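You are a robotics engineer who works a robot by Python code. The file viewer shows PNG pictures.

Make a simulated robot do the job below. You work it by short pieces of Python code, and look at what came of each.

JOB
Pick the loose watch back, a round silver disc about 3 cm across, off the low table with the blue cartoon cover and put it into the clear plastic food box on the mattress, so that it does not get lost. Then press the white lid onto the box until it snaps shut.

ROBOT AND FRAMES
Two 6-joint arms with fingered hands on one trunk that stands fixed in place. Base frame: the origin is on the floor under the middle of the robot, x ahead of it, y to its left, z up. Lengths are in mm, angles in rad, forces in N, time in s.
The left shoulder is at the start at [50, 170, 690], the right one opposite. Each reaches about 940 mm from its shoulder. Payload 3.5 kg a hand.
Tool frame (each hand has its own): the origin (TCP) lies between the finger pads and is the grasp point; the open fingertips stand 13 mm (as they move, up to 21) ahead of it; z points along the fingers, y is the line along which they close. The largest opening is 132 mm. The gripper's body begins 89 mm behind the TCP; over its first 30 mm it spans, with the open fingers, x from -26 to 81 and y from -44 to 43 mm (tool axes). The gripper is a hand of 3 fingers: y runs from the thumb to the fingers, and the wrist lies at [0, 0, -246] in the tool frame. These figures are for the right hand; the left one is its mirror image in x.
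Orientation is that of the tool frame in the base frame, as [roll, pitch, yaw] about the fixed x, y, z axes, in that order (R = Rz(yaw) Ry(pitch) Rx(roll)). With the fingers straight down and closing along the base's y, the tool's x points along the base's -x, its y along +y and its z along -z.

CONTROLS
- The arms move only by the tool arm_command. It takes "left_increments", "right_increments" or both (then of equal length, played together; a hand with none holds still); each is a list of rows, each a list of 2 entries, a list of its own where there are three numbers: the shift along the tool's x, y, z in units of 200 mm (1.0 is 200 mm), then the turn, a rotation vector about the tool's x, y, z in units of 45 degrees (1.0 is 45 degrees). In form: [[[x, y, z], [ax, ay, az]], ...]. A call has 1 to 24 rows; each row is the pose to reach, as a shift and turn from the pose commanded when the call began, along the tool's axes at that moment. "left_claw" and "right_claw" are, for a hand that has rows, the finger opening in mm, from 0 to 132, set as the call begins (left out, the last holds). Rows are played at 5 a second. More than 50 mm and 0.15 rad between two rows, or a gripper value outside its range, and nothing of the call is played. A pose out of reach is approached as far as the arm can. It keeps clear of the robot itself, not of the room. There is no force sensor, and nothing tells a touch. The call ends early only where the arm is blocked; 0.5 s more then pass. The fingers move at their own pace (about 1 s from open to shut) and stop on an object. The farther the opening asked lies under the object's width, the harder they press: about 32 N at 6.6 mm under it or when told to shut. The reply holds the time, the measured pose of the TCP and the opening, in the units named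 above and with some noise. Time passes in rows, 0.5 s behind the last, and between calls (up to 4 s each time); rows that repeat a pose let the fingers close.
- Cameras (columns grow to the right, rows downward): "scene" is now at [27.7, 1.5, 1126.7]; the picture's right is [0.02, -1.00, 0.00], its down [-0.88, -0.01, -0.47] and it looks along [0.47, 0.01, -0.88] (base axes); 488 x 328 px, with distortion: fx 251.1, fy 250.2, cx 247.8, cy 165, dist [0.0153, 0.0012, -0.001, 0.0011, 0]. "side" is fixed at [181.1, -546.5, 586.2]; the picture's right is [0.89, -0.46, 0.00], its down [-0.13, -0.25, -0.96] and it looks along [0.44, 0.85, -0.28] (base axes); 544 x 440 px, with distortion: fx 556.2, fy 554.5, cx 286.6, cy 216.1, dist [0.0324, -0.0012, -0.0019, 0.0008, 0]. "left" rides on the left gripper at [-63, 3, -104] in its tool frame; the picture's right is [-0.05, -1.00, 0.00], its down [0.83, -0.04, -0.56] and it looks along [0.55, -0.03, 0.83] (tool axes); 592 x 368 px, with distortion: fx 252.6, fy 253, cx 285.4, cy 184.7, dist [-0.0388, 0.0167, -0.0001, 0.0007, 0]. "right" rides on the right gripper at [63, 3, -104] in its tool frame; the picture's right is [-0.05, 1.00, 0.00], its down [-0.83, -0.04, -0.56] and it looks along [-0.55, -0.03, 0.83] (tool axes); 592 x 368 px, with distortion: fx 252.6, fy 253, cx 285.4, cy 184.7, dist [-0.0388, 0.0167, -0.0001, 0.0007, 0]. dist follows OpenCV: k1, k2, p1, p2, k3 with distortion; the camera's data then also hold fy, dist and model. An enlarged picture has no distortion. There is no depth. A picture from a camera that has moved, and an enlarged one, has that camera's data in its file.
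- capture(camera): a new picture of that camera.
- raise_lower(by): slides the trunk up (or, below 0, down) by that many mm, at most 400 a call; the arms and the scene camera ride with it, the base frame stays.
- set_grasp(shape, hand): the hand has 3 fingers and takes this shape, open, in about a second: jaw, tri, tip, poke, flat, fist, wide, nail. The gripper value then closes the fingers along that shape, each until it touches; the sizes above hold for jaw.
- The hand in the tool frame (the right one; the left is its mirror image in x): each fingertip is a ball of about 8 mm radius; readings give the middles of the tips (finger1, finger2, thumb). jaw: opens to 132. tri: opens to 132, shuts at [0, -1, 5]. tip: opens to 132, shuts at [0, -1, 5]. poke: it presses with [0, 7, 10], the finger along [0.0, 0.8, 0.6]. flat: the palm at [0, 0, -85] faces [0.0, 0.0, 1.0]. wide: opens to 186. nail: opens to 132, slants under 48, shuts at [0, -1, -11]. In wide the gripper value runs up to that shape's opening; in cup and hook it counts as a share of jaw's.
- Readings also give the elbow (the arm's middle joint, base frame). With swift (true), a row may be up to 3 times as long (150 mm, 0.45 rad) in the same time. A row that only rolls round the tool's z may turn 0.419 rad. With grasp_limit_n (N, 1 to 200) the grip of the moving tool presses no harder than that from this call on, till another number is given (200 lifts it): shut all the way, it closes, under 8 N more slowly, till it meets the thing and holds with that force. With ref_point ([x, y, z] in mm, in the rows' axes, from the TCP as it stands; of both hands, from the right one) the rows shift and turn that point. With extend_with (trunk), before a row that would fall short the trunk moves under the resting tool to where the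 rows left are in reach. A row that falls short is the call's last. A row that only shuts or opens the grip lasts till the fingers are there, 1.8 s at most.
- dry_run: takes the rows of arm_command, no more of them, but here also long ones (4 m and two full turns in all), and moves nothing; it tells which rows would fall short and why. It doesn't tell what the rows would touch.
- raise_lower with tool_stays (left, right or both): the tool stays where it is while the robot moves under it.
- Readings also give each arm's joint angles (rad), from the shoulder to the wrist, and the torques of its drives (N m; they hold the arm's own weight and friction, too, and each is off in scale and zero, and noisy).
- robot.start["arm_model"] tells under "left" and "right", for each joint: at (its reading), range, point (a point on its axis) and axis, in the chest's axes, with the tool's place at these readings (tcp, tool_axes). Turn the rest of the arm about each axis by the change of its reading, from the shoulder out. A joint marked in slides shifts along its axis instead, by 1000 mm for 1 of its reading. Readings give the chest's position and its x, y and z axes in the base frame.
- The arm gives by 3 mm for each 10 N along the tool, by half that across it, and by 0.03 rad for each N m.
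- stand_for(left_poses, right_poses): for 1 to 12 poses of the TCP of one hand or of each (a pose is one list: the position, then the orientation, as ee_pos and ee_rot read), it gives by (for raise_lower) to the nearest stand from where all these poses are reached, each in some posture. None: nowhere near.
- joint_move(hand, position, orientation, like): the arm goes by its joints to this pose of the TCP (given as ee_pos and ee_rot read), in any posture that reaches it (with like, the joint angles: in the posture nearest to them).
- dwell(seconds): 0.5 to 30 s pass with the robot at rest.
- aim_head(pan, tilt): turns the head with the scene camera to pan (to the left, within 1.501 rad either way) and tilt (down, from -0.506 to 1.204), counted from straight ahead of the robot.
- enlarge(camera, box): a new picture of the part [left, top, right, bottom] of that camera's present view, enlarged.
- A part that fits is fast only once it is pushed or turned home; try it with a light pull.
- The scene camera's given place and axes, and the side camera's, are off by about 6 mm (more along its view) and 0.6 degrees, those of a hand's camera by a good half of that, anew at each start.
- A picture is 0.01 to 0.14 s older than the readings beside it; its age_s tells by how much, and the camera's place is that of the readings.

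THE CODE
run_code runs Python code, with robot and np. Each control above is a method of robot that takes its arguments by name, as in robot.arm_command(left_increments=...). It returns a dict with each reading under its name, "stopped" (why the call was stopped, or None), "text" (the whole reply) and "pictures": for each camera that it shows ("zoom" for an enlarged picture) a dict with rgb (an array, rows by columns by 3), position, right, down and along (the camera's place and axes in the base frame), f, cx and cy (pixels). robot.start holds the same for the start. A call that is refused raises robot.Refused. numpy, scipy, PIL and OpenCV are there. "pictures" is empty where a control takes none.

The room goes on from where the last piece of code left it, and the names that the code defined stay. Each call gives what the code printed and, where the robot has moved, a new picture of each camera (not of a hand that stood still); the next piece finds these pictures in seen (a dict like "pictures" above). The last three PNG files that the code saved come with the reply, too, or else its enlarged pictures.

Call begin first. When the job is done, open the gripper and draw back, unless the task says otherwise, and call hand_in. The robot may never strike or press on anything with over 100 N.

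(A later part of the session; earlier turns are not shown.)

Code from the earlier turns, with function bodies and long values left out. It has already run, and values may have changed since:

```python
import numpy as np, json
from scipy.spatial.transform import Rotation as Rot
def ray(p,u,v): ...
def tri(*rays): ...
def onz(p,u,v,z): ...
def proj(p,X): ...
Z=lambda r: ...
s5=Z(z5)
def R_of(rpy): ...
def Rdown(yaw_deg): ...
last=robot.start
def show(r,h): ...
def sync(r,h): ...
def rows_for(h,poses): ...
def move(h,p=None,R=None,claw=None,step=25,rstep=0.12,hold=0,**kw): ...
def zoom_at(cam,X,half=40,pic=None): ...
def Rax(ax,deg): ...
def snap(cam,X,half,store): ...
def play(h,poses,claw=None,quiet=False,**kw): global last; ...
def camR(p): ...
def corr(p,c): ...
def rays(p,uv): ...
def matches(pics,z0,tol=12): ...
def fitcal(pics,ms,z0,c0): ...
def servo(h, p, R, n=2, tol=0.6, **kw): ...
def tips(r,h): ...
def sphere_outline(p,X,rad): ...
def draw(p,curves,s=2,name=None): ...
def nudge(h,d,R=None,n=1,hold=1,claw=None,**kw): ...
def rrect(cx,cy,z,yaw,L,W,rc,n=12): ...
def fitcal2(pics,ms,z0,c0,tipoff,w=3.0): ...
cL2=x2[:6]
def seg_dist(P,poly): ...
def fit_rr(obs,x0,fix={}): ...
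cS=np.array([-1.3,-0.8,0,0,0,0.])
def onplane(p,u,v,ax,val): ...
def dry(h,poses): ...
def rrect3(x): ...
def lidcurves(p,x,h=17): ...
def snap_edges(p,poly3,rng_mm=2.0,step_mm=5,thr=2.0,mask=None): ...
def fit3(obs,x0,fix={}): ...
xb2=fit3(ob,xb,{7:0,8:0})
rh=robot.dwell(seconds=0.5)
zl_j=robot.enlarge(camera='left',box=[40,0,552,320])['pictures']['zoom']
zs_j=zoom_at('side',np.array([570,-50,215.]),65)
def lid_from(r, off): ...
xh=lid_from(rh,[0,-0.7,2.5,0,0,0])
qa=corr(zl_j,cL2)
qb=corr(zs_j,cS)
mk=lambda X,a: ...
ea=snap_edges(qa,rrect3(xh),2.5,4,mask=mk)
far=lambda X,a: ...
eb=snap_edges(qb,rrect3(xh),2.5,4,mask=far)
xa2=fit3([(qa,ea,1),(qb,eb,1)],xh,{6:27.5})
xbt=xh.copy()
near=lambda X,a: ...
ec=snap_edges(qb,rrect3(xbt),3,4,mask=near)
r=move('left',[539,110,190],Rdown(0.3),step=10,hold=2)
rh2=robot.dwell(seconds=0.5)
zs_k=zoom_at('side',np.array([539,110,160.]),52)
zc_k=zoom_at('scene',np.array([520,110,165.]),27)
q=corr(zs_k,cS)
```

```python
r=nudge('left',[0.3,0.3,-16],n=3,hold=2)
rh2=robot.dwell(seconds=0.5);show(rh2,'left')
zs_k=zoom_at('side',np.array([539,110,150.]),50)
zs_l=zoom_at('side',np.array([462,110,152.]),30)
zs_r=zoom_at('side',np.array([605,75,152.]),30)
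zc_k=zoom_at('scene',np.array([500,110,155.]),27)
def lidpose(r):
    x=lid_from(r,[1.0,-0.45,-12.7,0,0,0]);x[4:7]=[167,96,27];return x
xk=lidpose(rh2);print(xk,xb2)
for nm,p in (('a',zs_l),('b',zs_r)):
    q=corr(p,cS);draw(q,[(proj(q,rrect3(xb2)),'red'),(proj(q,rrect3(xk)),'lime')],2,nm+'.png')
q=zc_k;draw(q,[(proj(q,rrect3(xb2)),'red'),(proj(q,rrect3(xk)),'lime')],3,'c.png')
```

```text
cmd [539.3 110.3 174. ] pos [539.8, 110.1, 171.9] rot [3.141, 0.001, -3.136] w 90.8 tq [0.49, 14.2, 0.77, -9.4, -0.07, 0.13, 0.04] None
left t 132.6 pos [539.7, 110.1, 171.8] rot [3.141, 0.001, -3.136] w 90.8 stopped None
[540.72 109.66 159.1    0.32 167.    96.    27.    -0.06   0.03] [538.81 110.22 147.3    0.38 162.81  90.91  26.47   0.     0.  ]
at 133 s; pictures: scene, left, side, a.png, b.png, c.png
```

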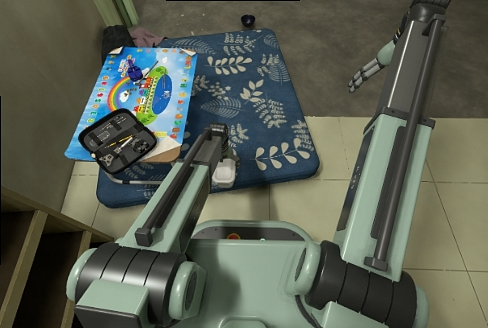

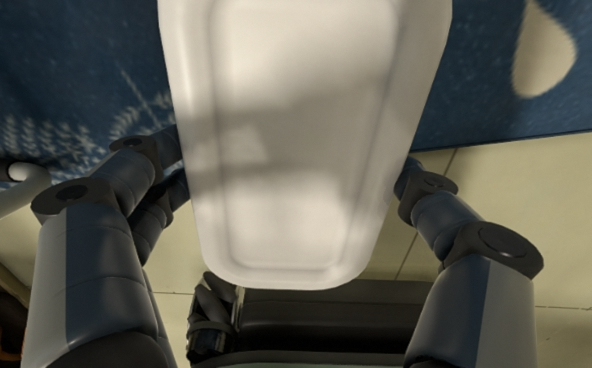

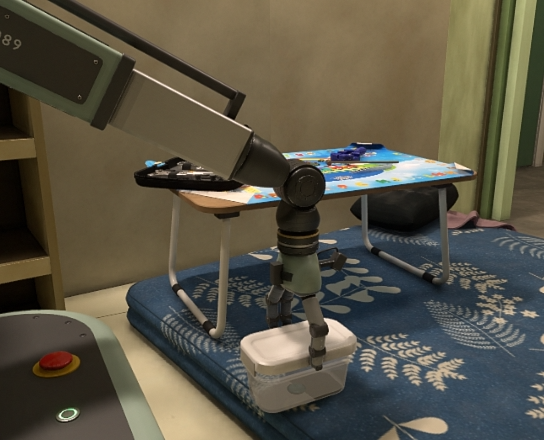

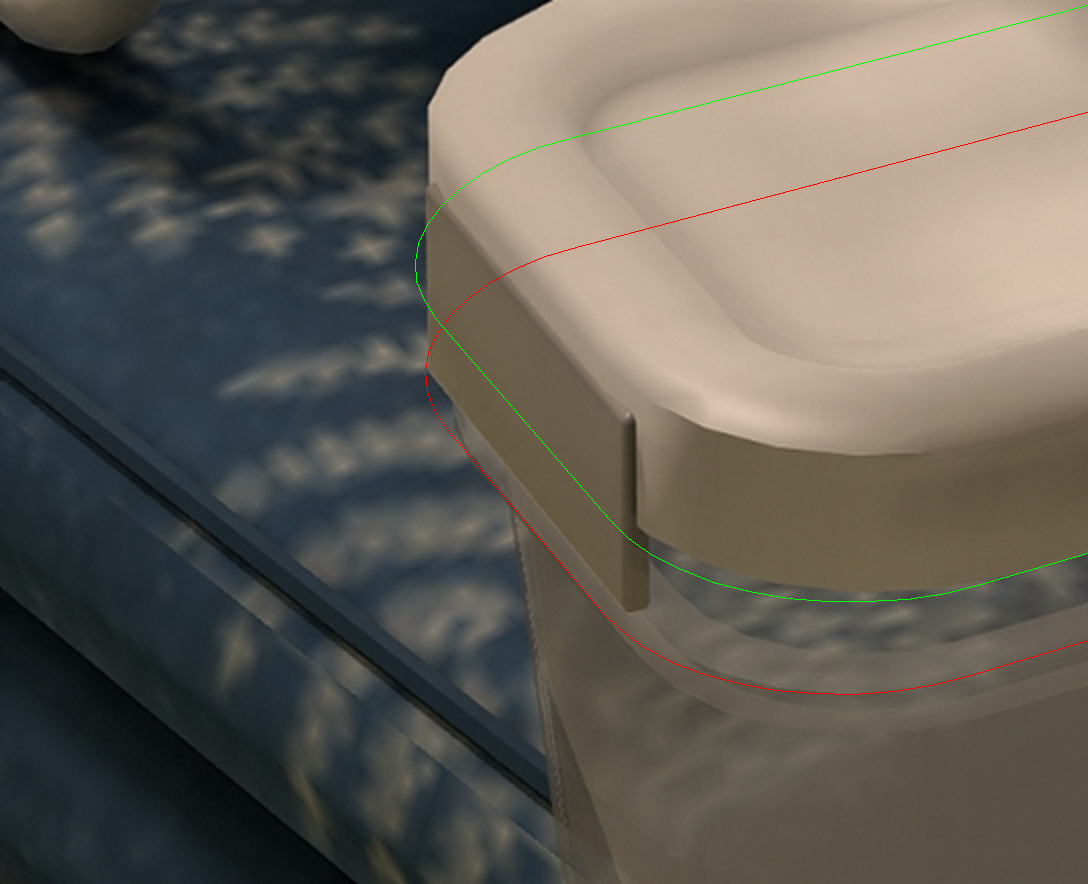

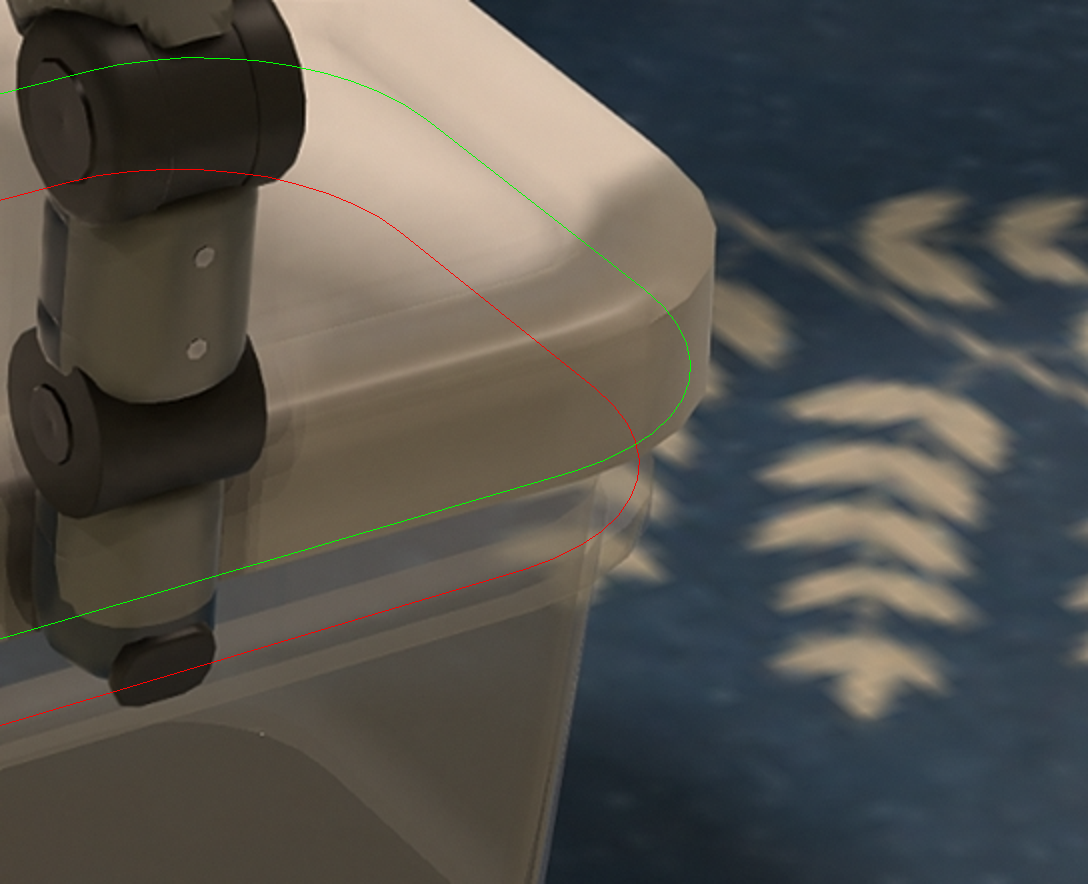

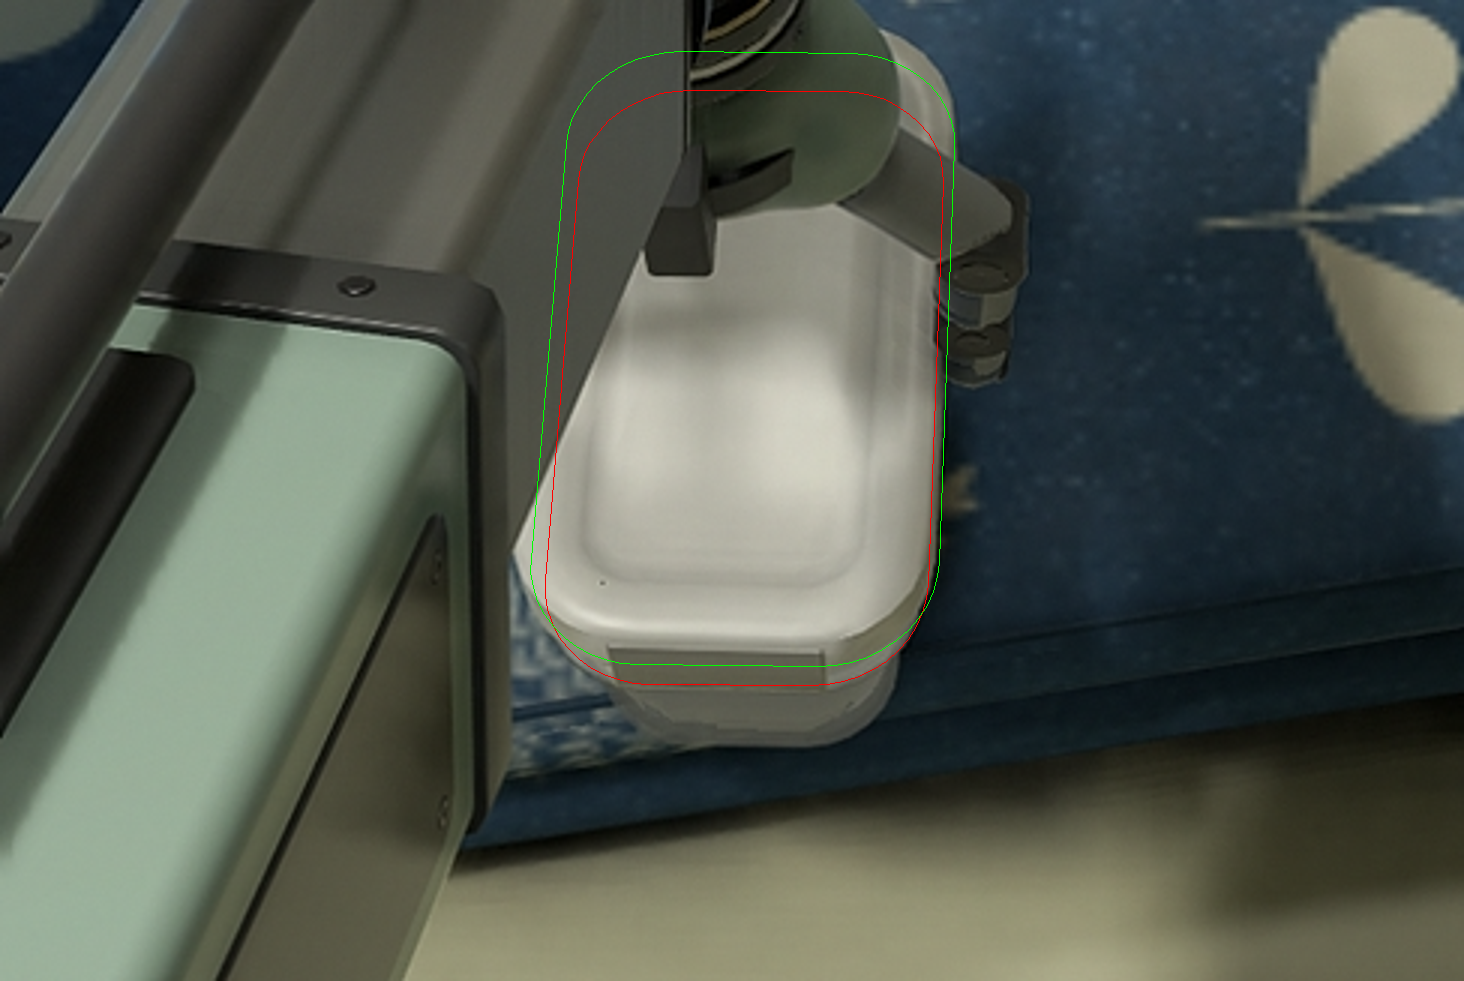

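```python
def avgpos(h,n=3):
    rs=[robot.dwell(seconds=0.5) for i in range(n)]
    global last; last=rs[-1]
    p=np.mean([r[h+'_ee_pos'] for r in rs],0);tq=np.mean([r[h+'_joint torques'] for r in rs],0)
    print('avg',p,'tq',tq);return p,tq
r=nudge('left',[-1.5,0.5,0],hold=2)
r=nudge('left',[0,0,-2],hold=2)
avgpos('left',2)
zs_l=zoom_at('side',np.array([462,110,152.]),30)
zs_r=zoom_at('side',np.array([605,75,152.]),30)
zc_k=zoom_at('scene',np.array([500,110,155.]),27)
xk=lidpose(last);print(xk)
print(proj(zc_k,[xk[0]-84,xk[1]-0.45,xk[2]-5])*3, proj(zc_k,[xb2[0]-81,xb2[1]-0.5,147])*3)
ob5=[(s5,snap_edges(s5,rrect3(xb2),3.5,4),1)]
fit3(ob5,xb2,{2:147.3,7:0,8:0})
draw(zs_l,[],2,'a.png');draw(zs_r,[],2,'b.png');draw(zc_k,[],3,'c.png')
```

```text
cmd [537.8 110.8 174. ] pos [539.5, 110.9, 173.3] rot [3.141, 0.001, -3.136] w 90.8 tq [0.66, 14.76, 0.53, -9.17, -0.08, 0.02, -0.02] None
cmd [537.8 110.8 172. ] pos [539.5, 111.7, 171.4] rot [3.141, 0.001, -3.136] w 90.8 tq [0.35, 14.78, 0.69, -9.35, -0.11, 0.05, 0.0] None
avg [539.5 111.7 171.4] tq [ 0.31 15.12  0.5  -9.43 -0.1   0.05  0.03]
[540.52 111.26 158.7    0.32 167.    96.    27.    -0.06   0.03]
[[722.4  676.22]] [[729.85 682.83]]
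fit [537.55 111.34 147.3   -0.22 161.97  90.06  25.99   0.     0.  ] med 0.15280776166105775 107
at 135 s; pictures: scene, side, a.png, b.png, c.png
```

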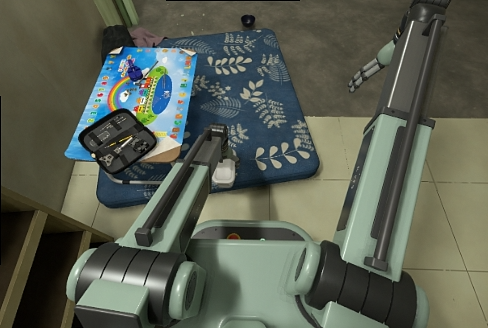

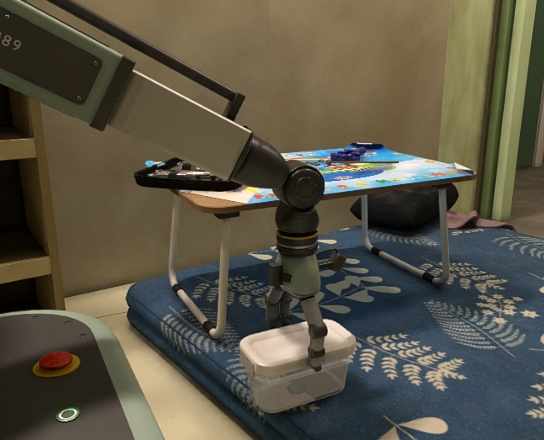

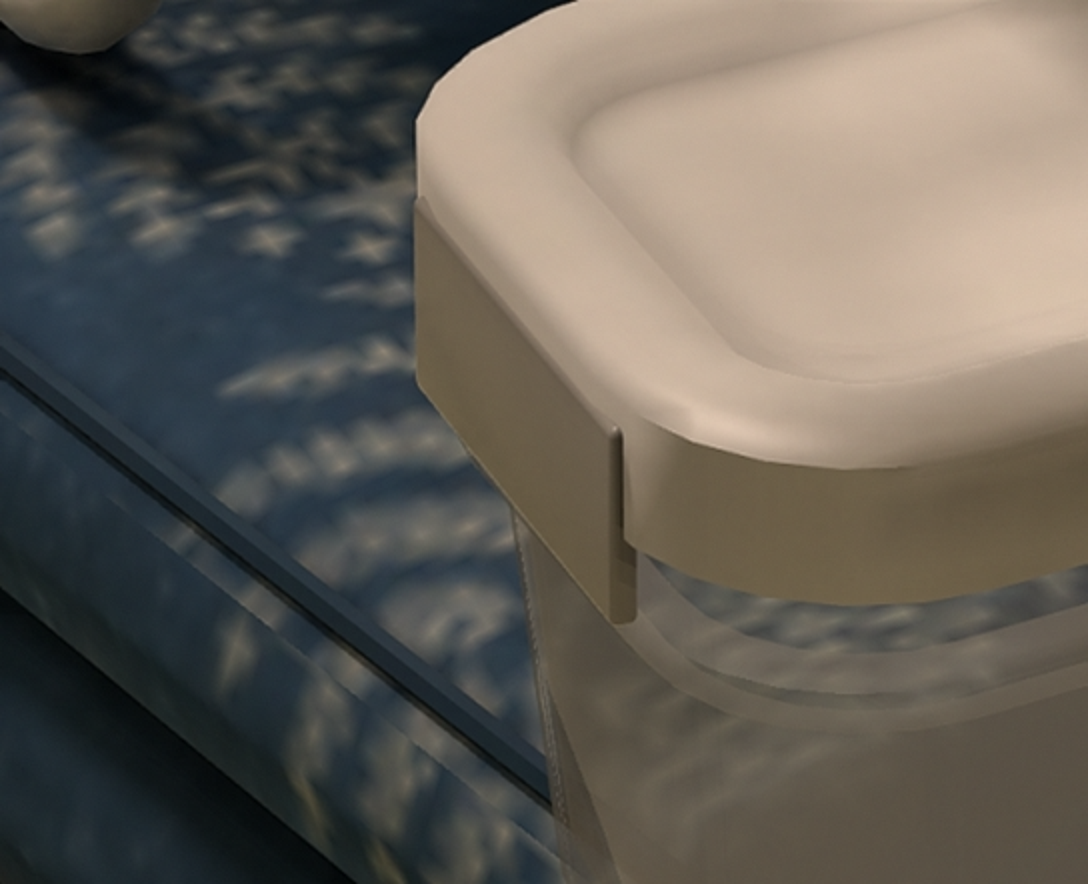

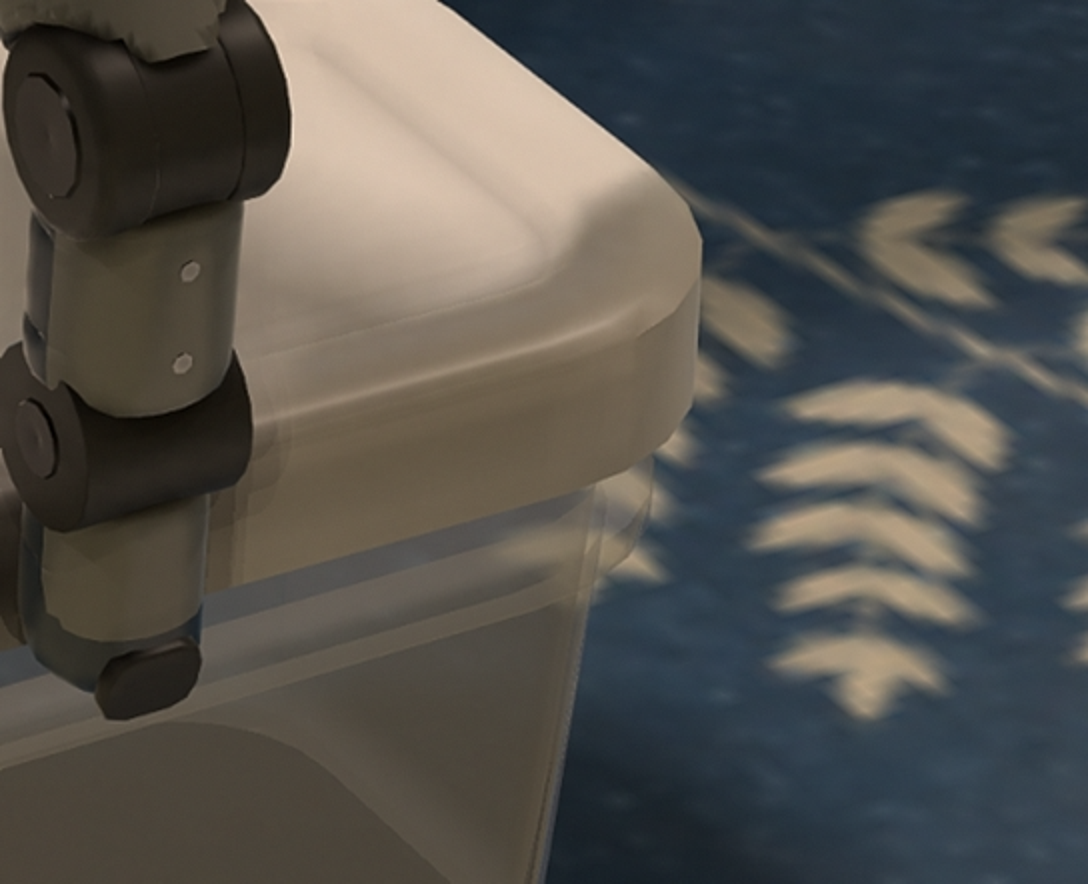

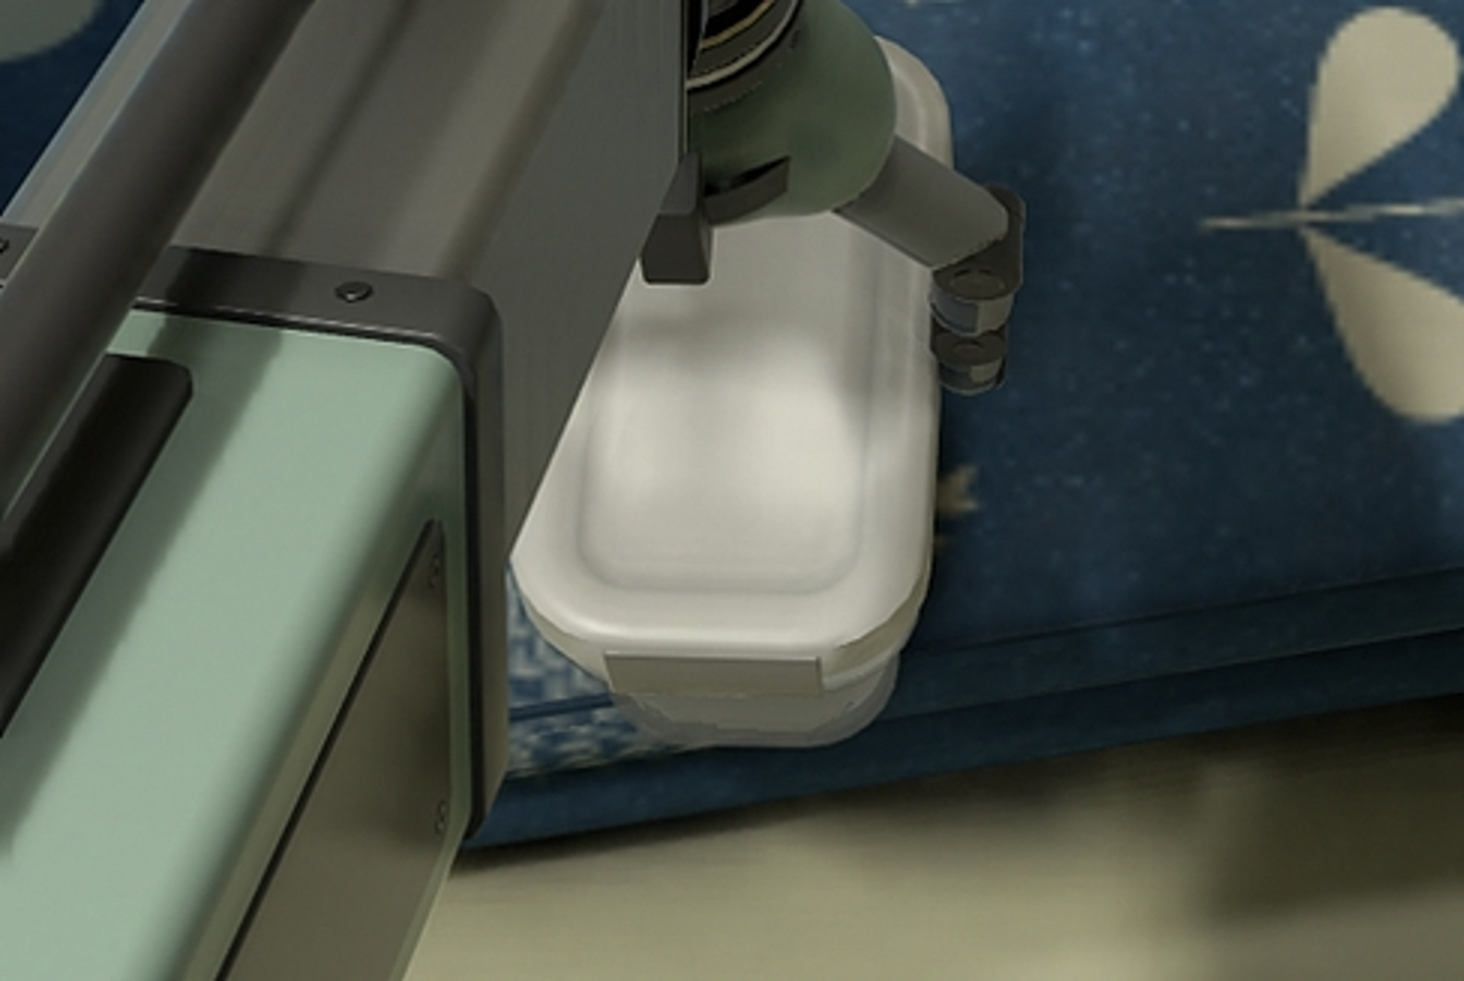

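```python
r=nudge('left',[-1.0,-0.9,0],hold=2)
for i in range(3):
    r=nudge('left',[0,0,-2],hold=1)
avgpos('left',2)
def looks():
    global zs_l,zs_r,zc_k
    zs_l=zoom_at('side',np.array([462,110,152.]),30)
    zs_r=zoom_at('side',np.array([605,75,152.]),30)
    zc_k=zoom_at('scene',np.array([500,110,155.]),27)
    draw(zs_l,[],2,'a.png');draw(zs_r,[],2,'b.png');draw(zc_k,[],3,'c.png')
looks()
```

```text
cmd [536.8 109.9 172. ] pos [537.4, 110.9, 171.7] rot [3.141, 0.001, -3.136] w 90.8 tq [0.1, 14.63, 0.61, -9.33, -0.07, 0.0, -0.02] None
cmd [536.8 109.9 170. ] pos [538.2, 110.3, 169.8] rot [3.141, 0.001, -3.136] w 90.8 tq [0.04, 14.51, 0.71, -9.58, -0.1, 0.13, 0.0] None
cmd [536.8 109.9 168. ] pos [538.4, 109.4, 167.6] rot [3.141, 0.001, -3.136] w 90.8 tq [0.33, 14.71, 0.76, -9.09, -0.13, 0.15, 0.0] None
cmd [536.8 109.9 166. ] pos [537.8, 110.8, 166.3] rot [3.141, 0.001, -3.136] w 90.8 tq [0.13, 14.45, 0.54, -9.16, -0.09, 0.08, 0.0] None
avg [537.8  110.8  166.25] tq [ 0.42 15.21  0.8  -9.48 -0.07  0.03  0.03]
at 138 s; pictures: scene, left, side, a.png, b.png, c.png
```

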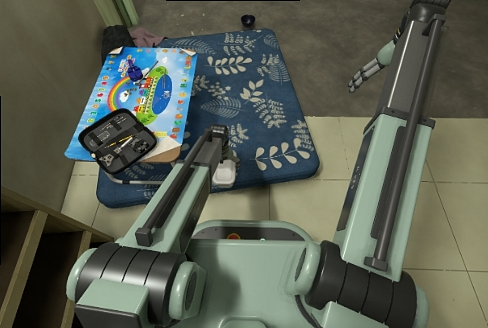

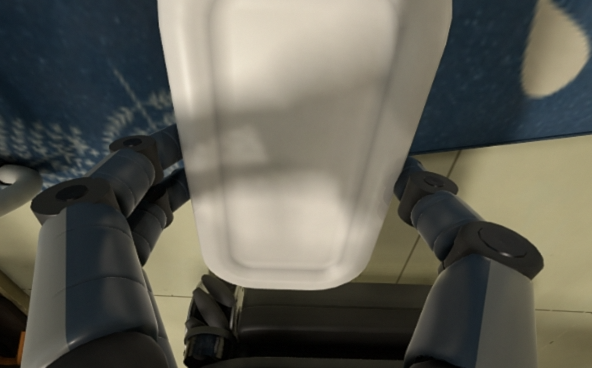

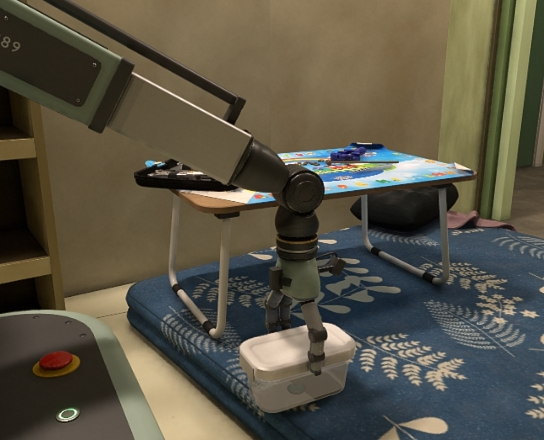

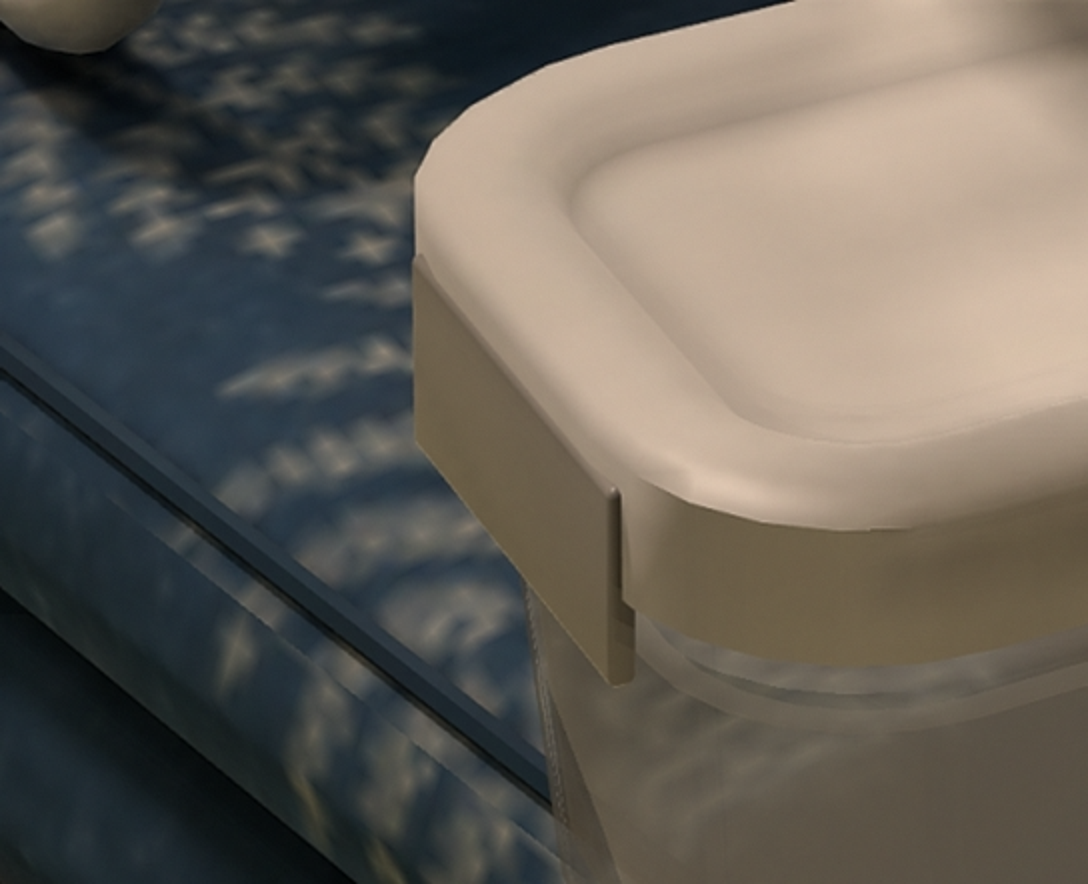

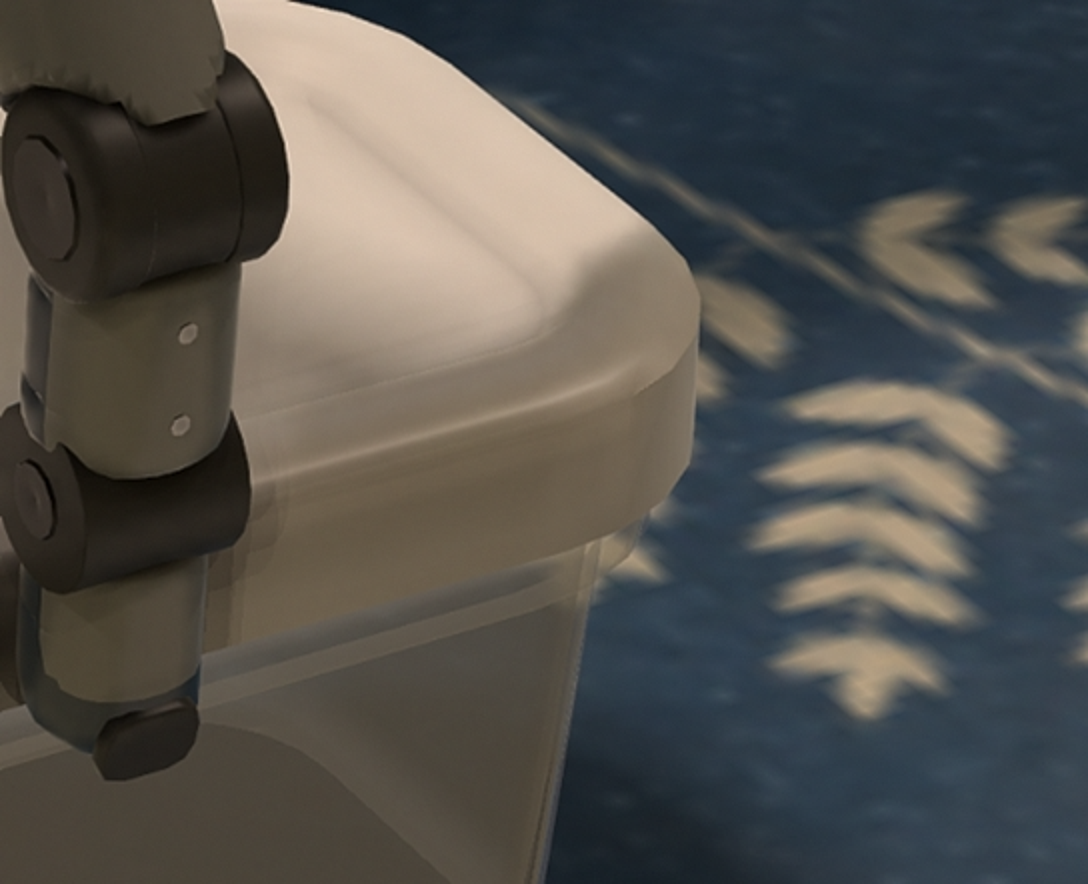

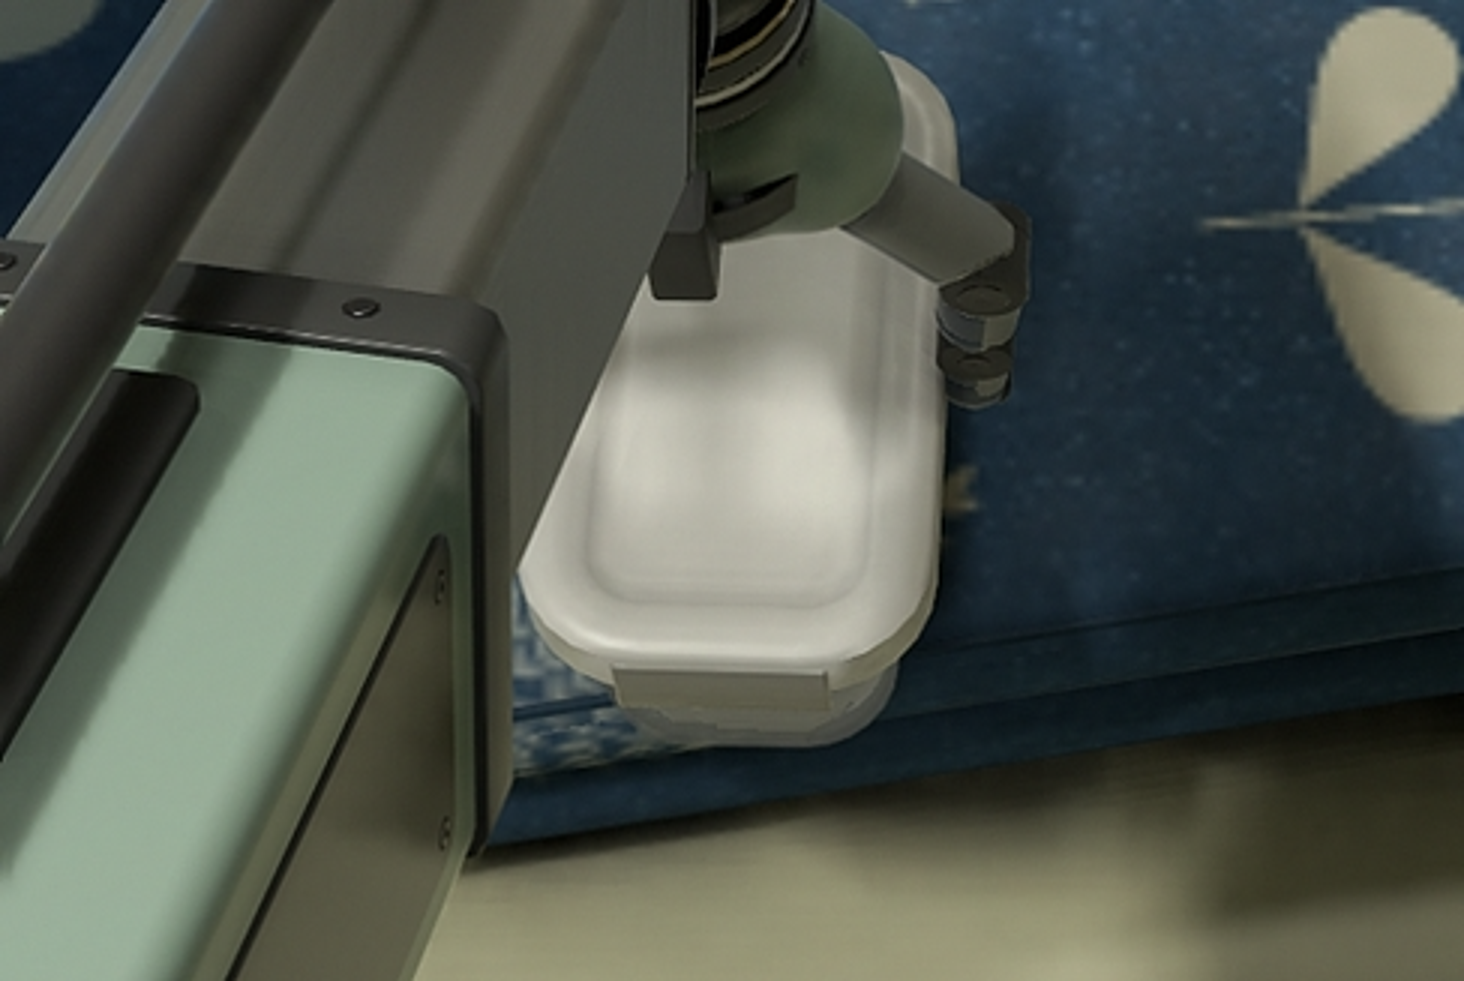

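```python
for i in range(10):
    r=nudge('left',[0,0,-2],hold=1)
    if r['left_joint torques'][1]<13.0: break
avgpos('left',2);print(last['left_fingertips'])
looks()
```

```text
cmd [536.8 109.9 164. ] pos [535.7, 111.1, 163.8] rot [3.141, 0.001, -3.136] w 90.8 tq [0.26, 14.34, 0.72, -9.43, -0.06, 0.07, 0.02] None
cmd [536.8 109.9 162. ] pos [537.7, 110.3, 161.4] rot [3.141, 0.001, -3.136] w 90.8 tq [-0.25, 14.07, 0.39, -9.6, -0.14, 0.07, 0.04] None
cmd [536.8 109.9 160. ] pos [538.2, 111.5, 158.8] rot [3.141, 0.001, -3.136] w 90.8 tq [-0.03, 14.18, 0.97, -9.13, -0.13, 0.08, 0.09] None
cmd [536.8 109.9 158. ] pos [537.8, 111.6, 158.6] rot [3.141, 0.001, -3.136] w 90.7 tq [-0.09, 14.11, 0.97, -9.18, -0.13, 0.15, 0.07] None
cmd [536.8 109.9 156. ] pos [537.2, 111.2, 156.2] rot [3.14, 0.003, -3.136] w 90.6 tq [0.1, 13.38, 0.5, -8.33, -0.11, 0.15, 0.05] None
cmd [536.8 109.9 154. ] pos [537.2, 111.0, 155.9] rot [3.14, 0.003, -3.136] w 90.6 tq [-0.54, 12.31, 0.66, -7.35, 0.01, 0.09, 0.05] None
avg [537.3 110.8 155.8] tq [-0.03 12.24  0.64 -7.33  0.14  0.15  0.  ]
[[-11.7, 53.5, 4.9], [12.3, 54.1, 5.2], [-0.5, -55.4, 4.1]]
at 142 s; pictures: scene, left, side, a.png, b.png, c.png
```

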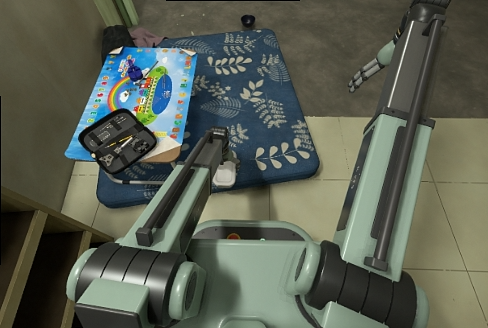

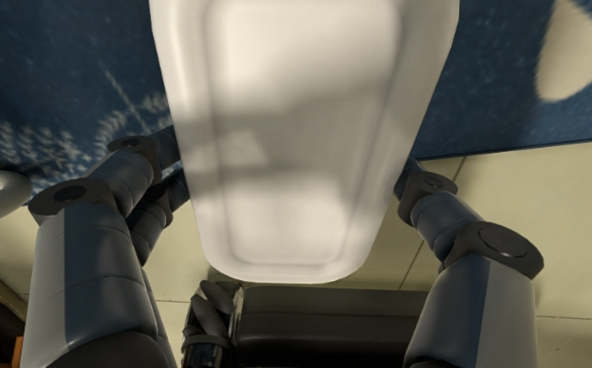

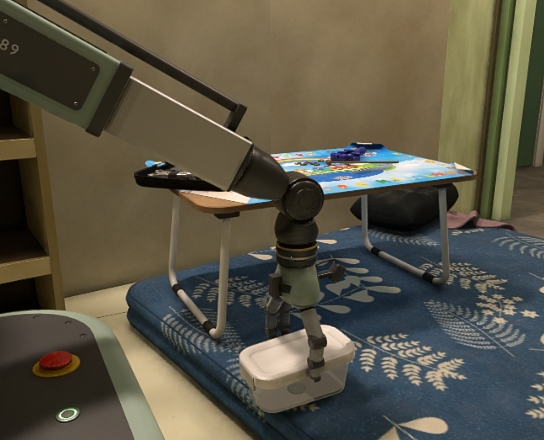

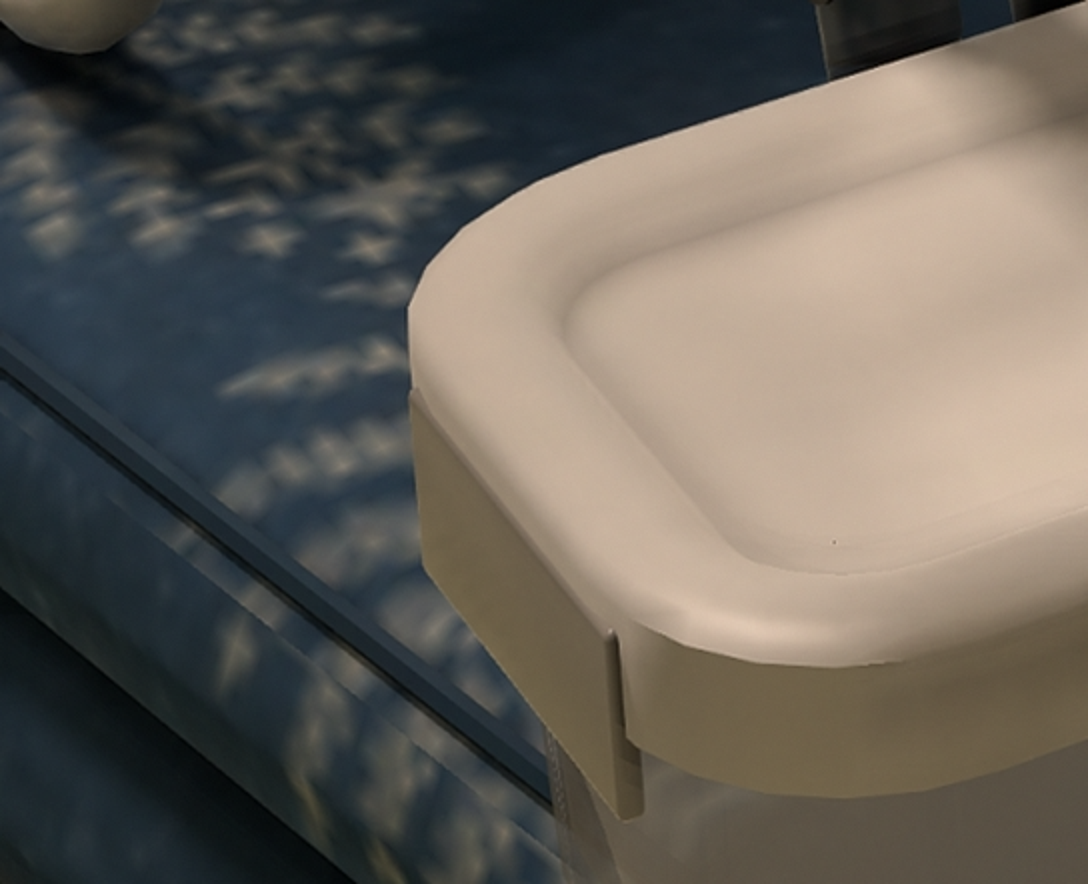

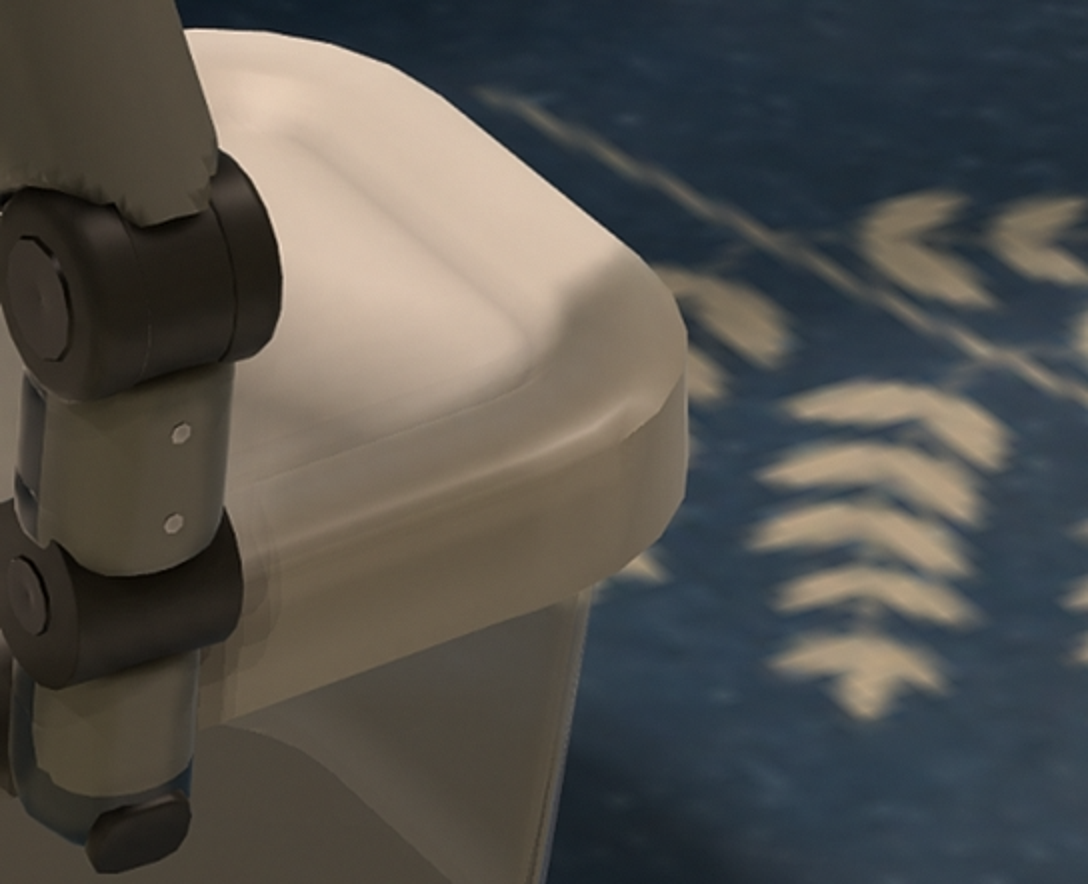

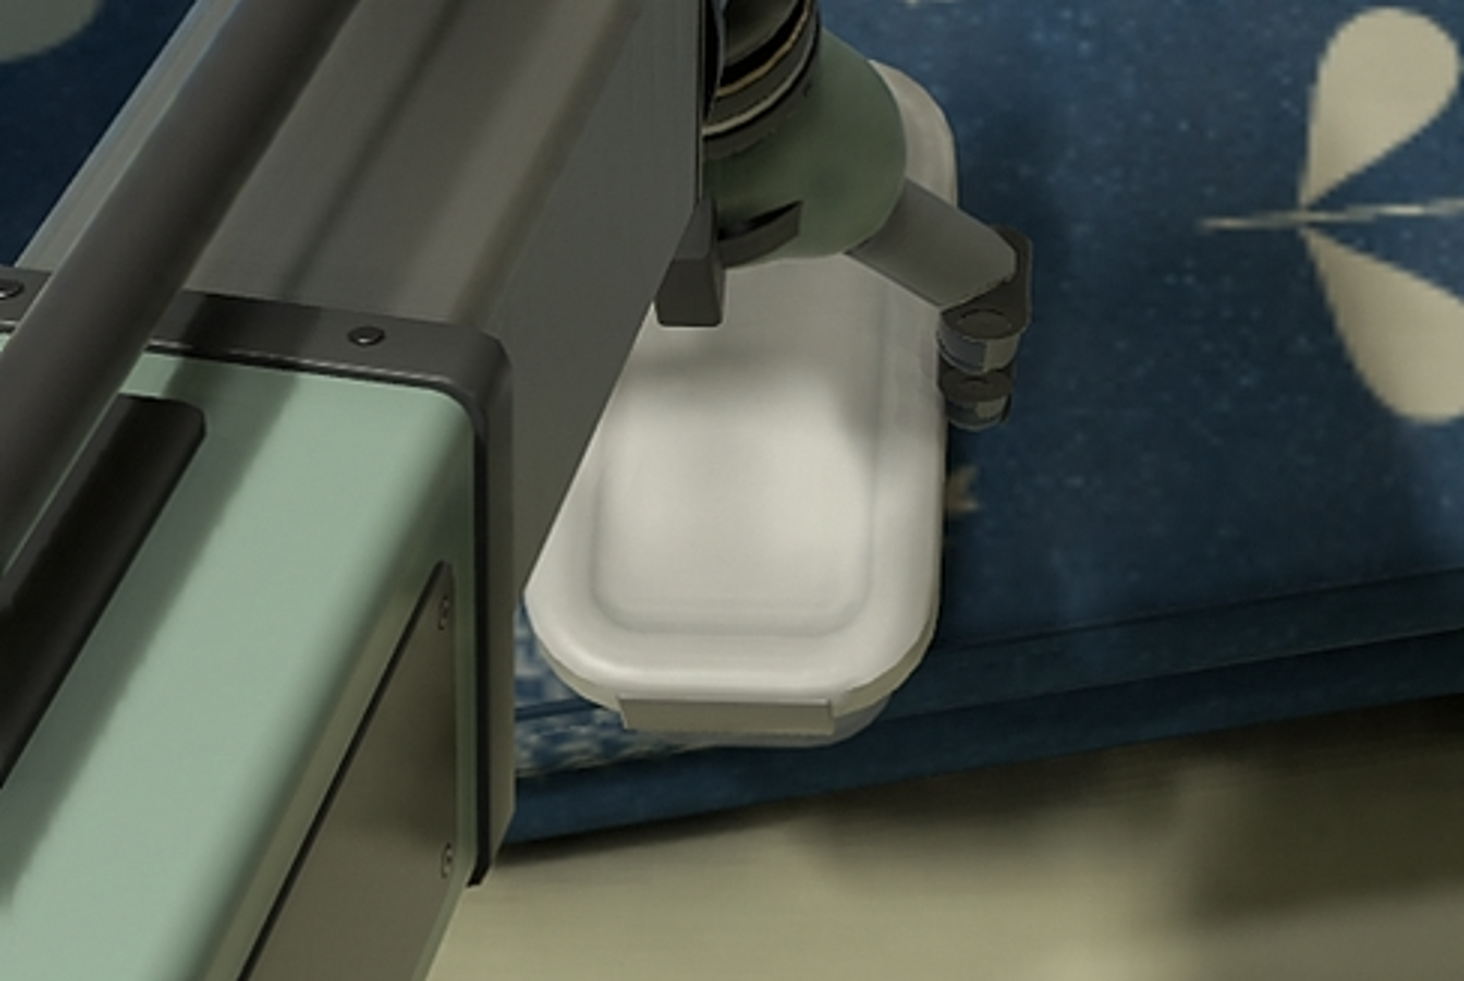

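```python
r=nudge('left',[0.8,0,0],hold=2)
r=nudge('left',[0.9,0,0],hold=2)
avgpos('left',2);print(last['left_fingertips'])
looks()
```

```text
cmd [537.6 109.9 154. ] pos [537.7, 110.9, 155.7] rot [3.138, 0.0, -3.135] w 90.5 tq [0.03, 12.81, 0.36, -6.2, 0.08, 0.47, 0.03] None
cmd [538.5 109.9 154. ] pos [538.1, 109.6, 152.7] rot [3.14, 0.0, -3.135] w 90.5 tq [0.72, 14.95, 0.64, -9.46, -0.02, 0.1, -0.05] None
avg [538.1  109.65 152.9 ] tq [ 0.22 15.35  0.72 -9.85 -0.05  0.09 -0.01]
[[-11.7, 53.5, 4.9], [12.3, 54.1, 5.2], [-0.5, -55.4, 4.1]]
at 145 s; pictures: scene, side, a.png, b.png, c.png
```

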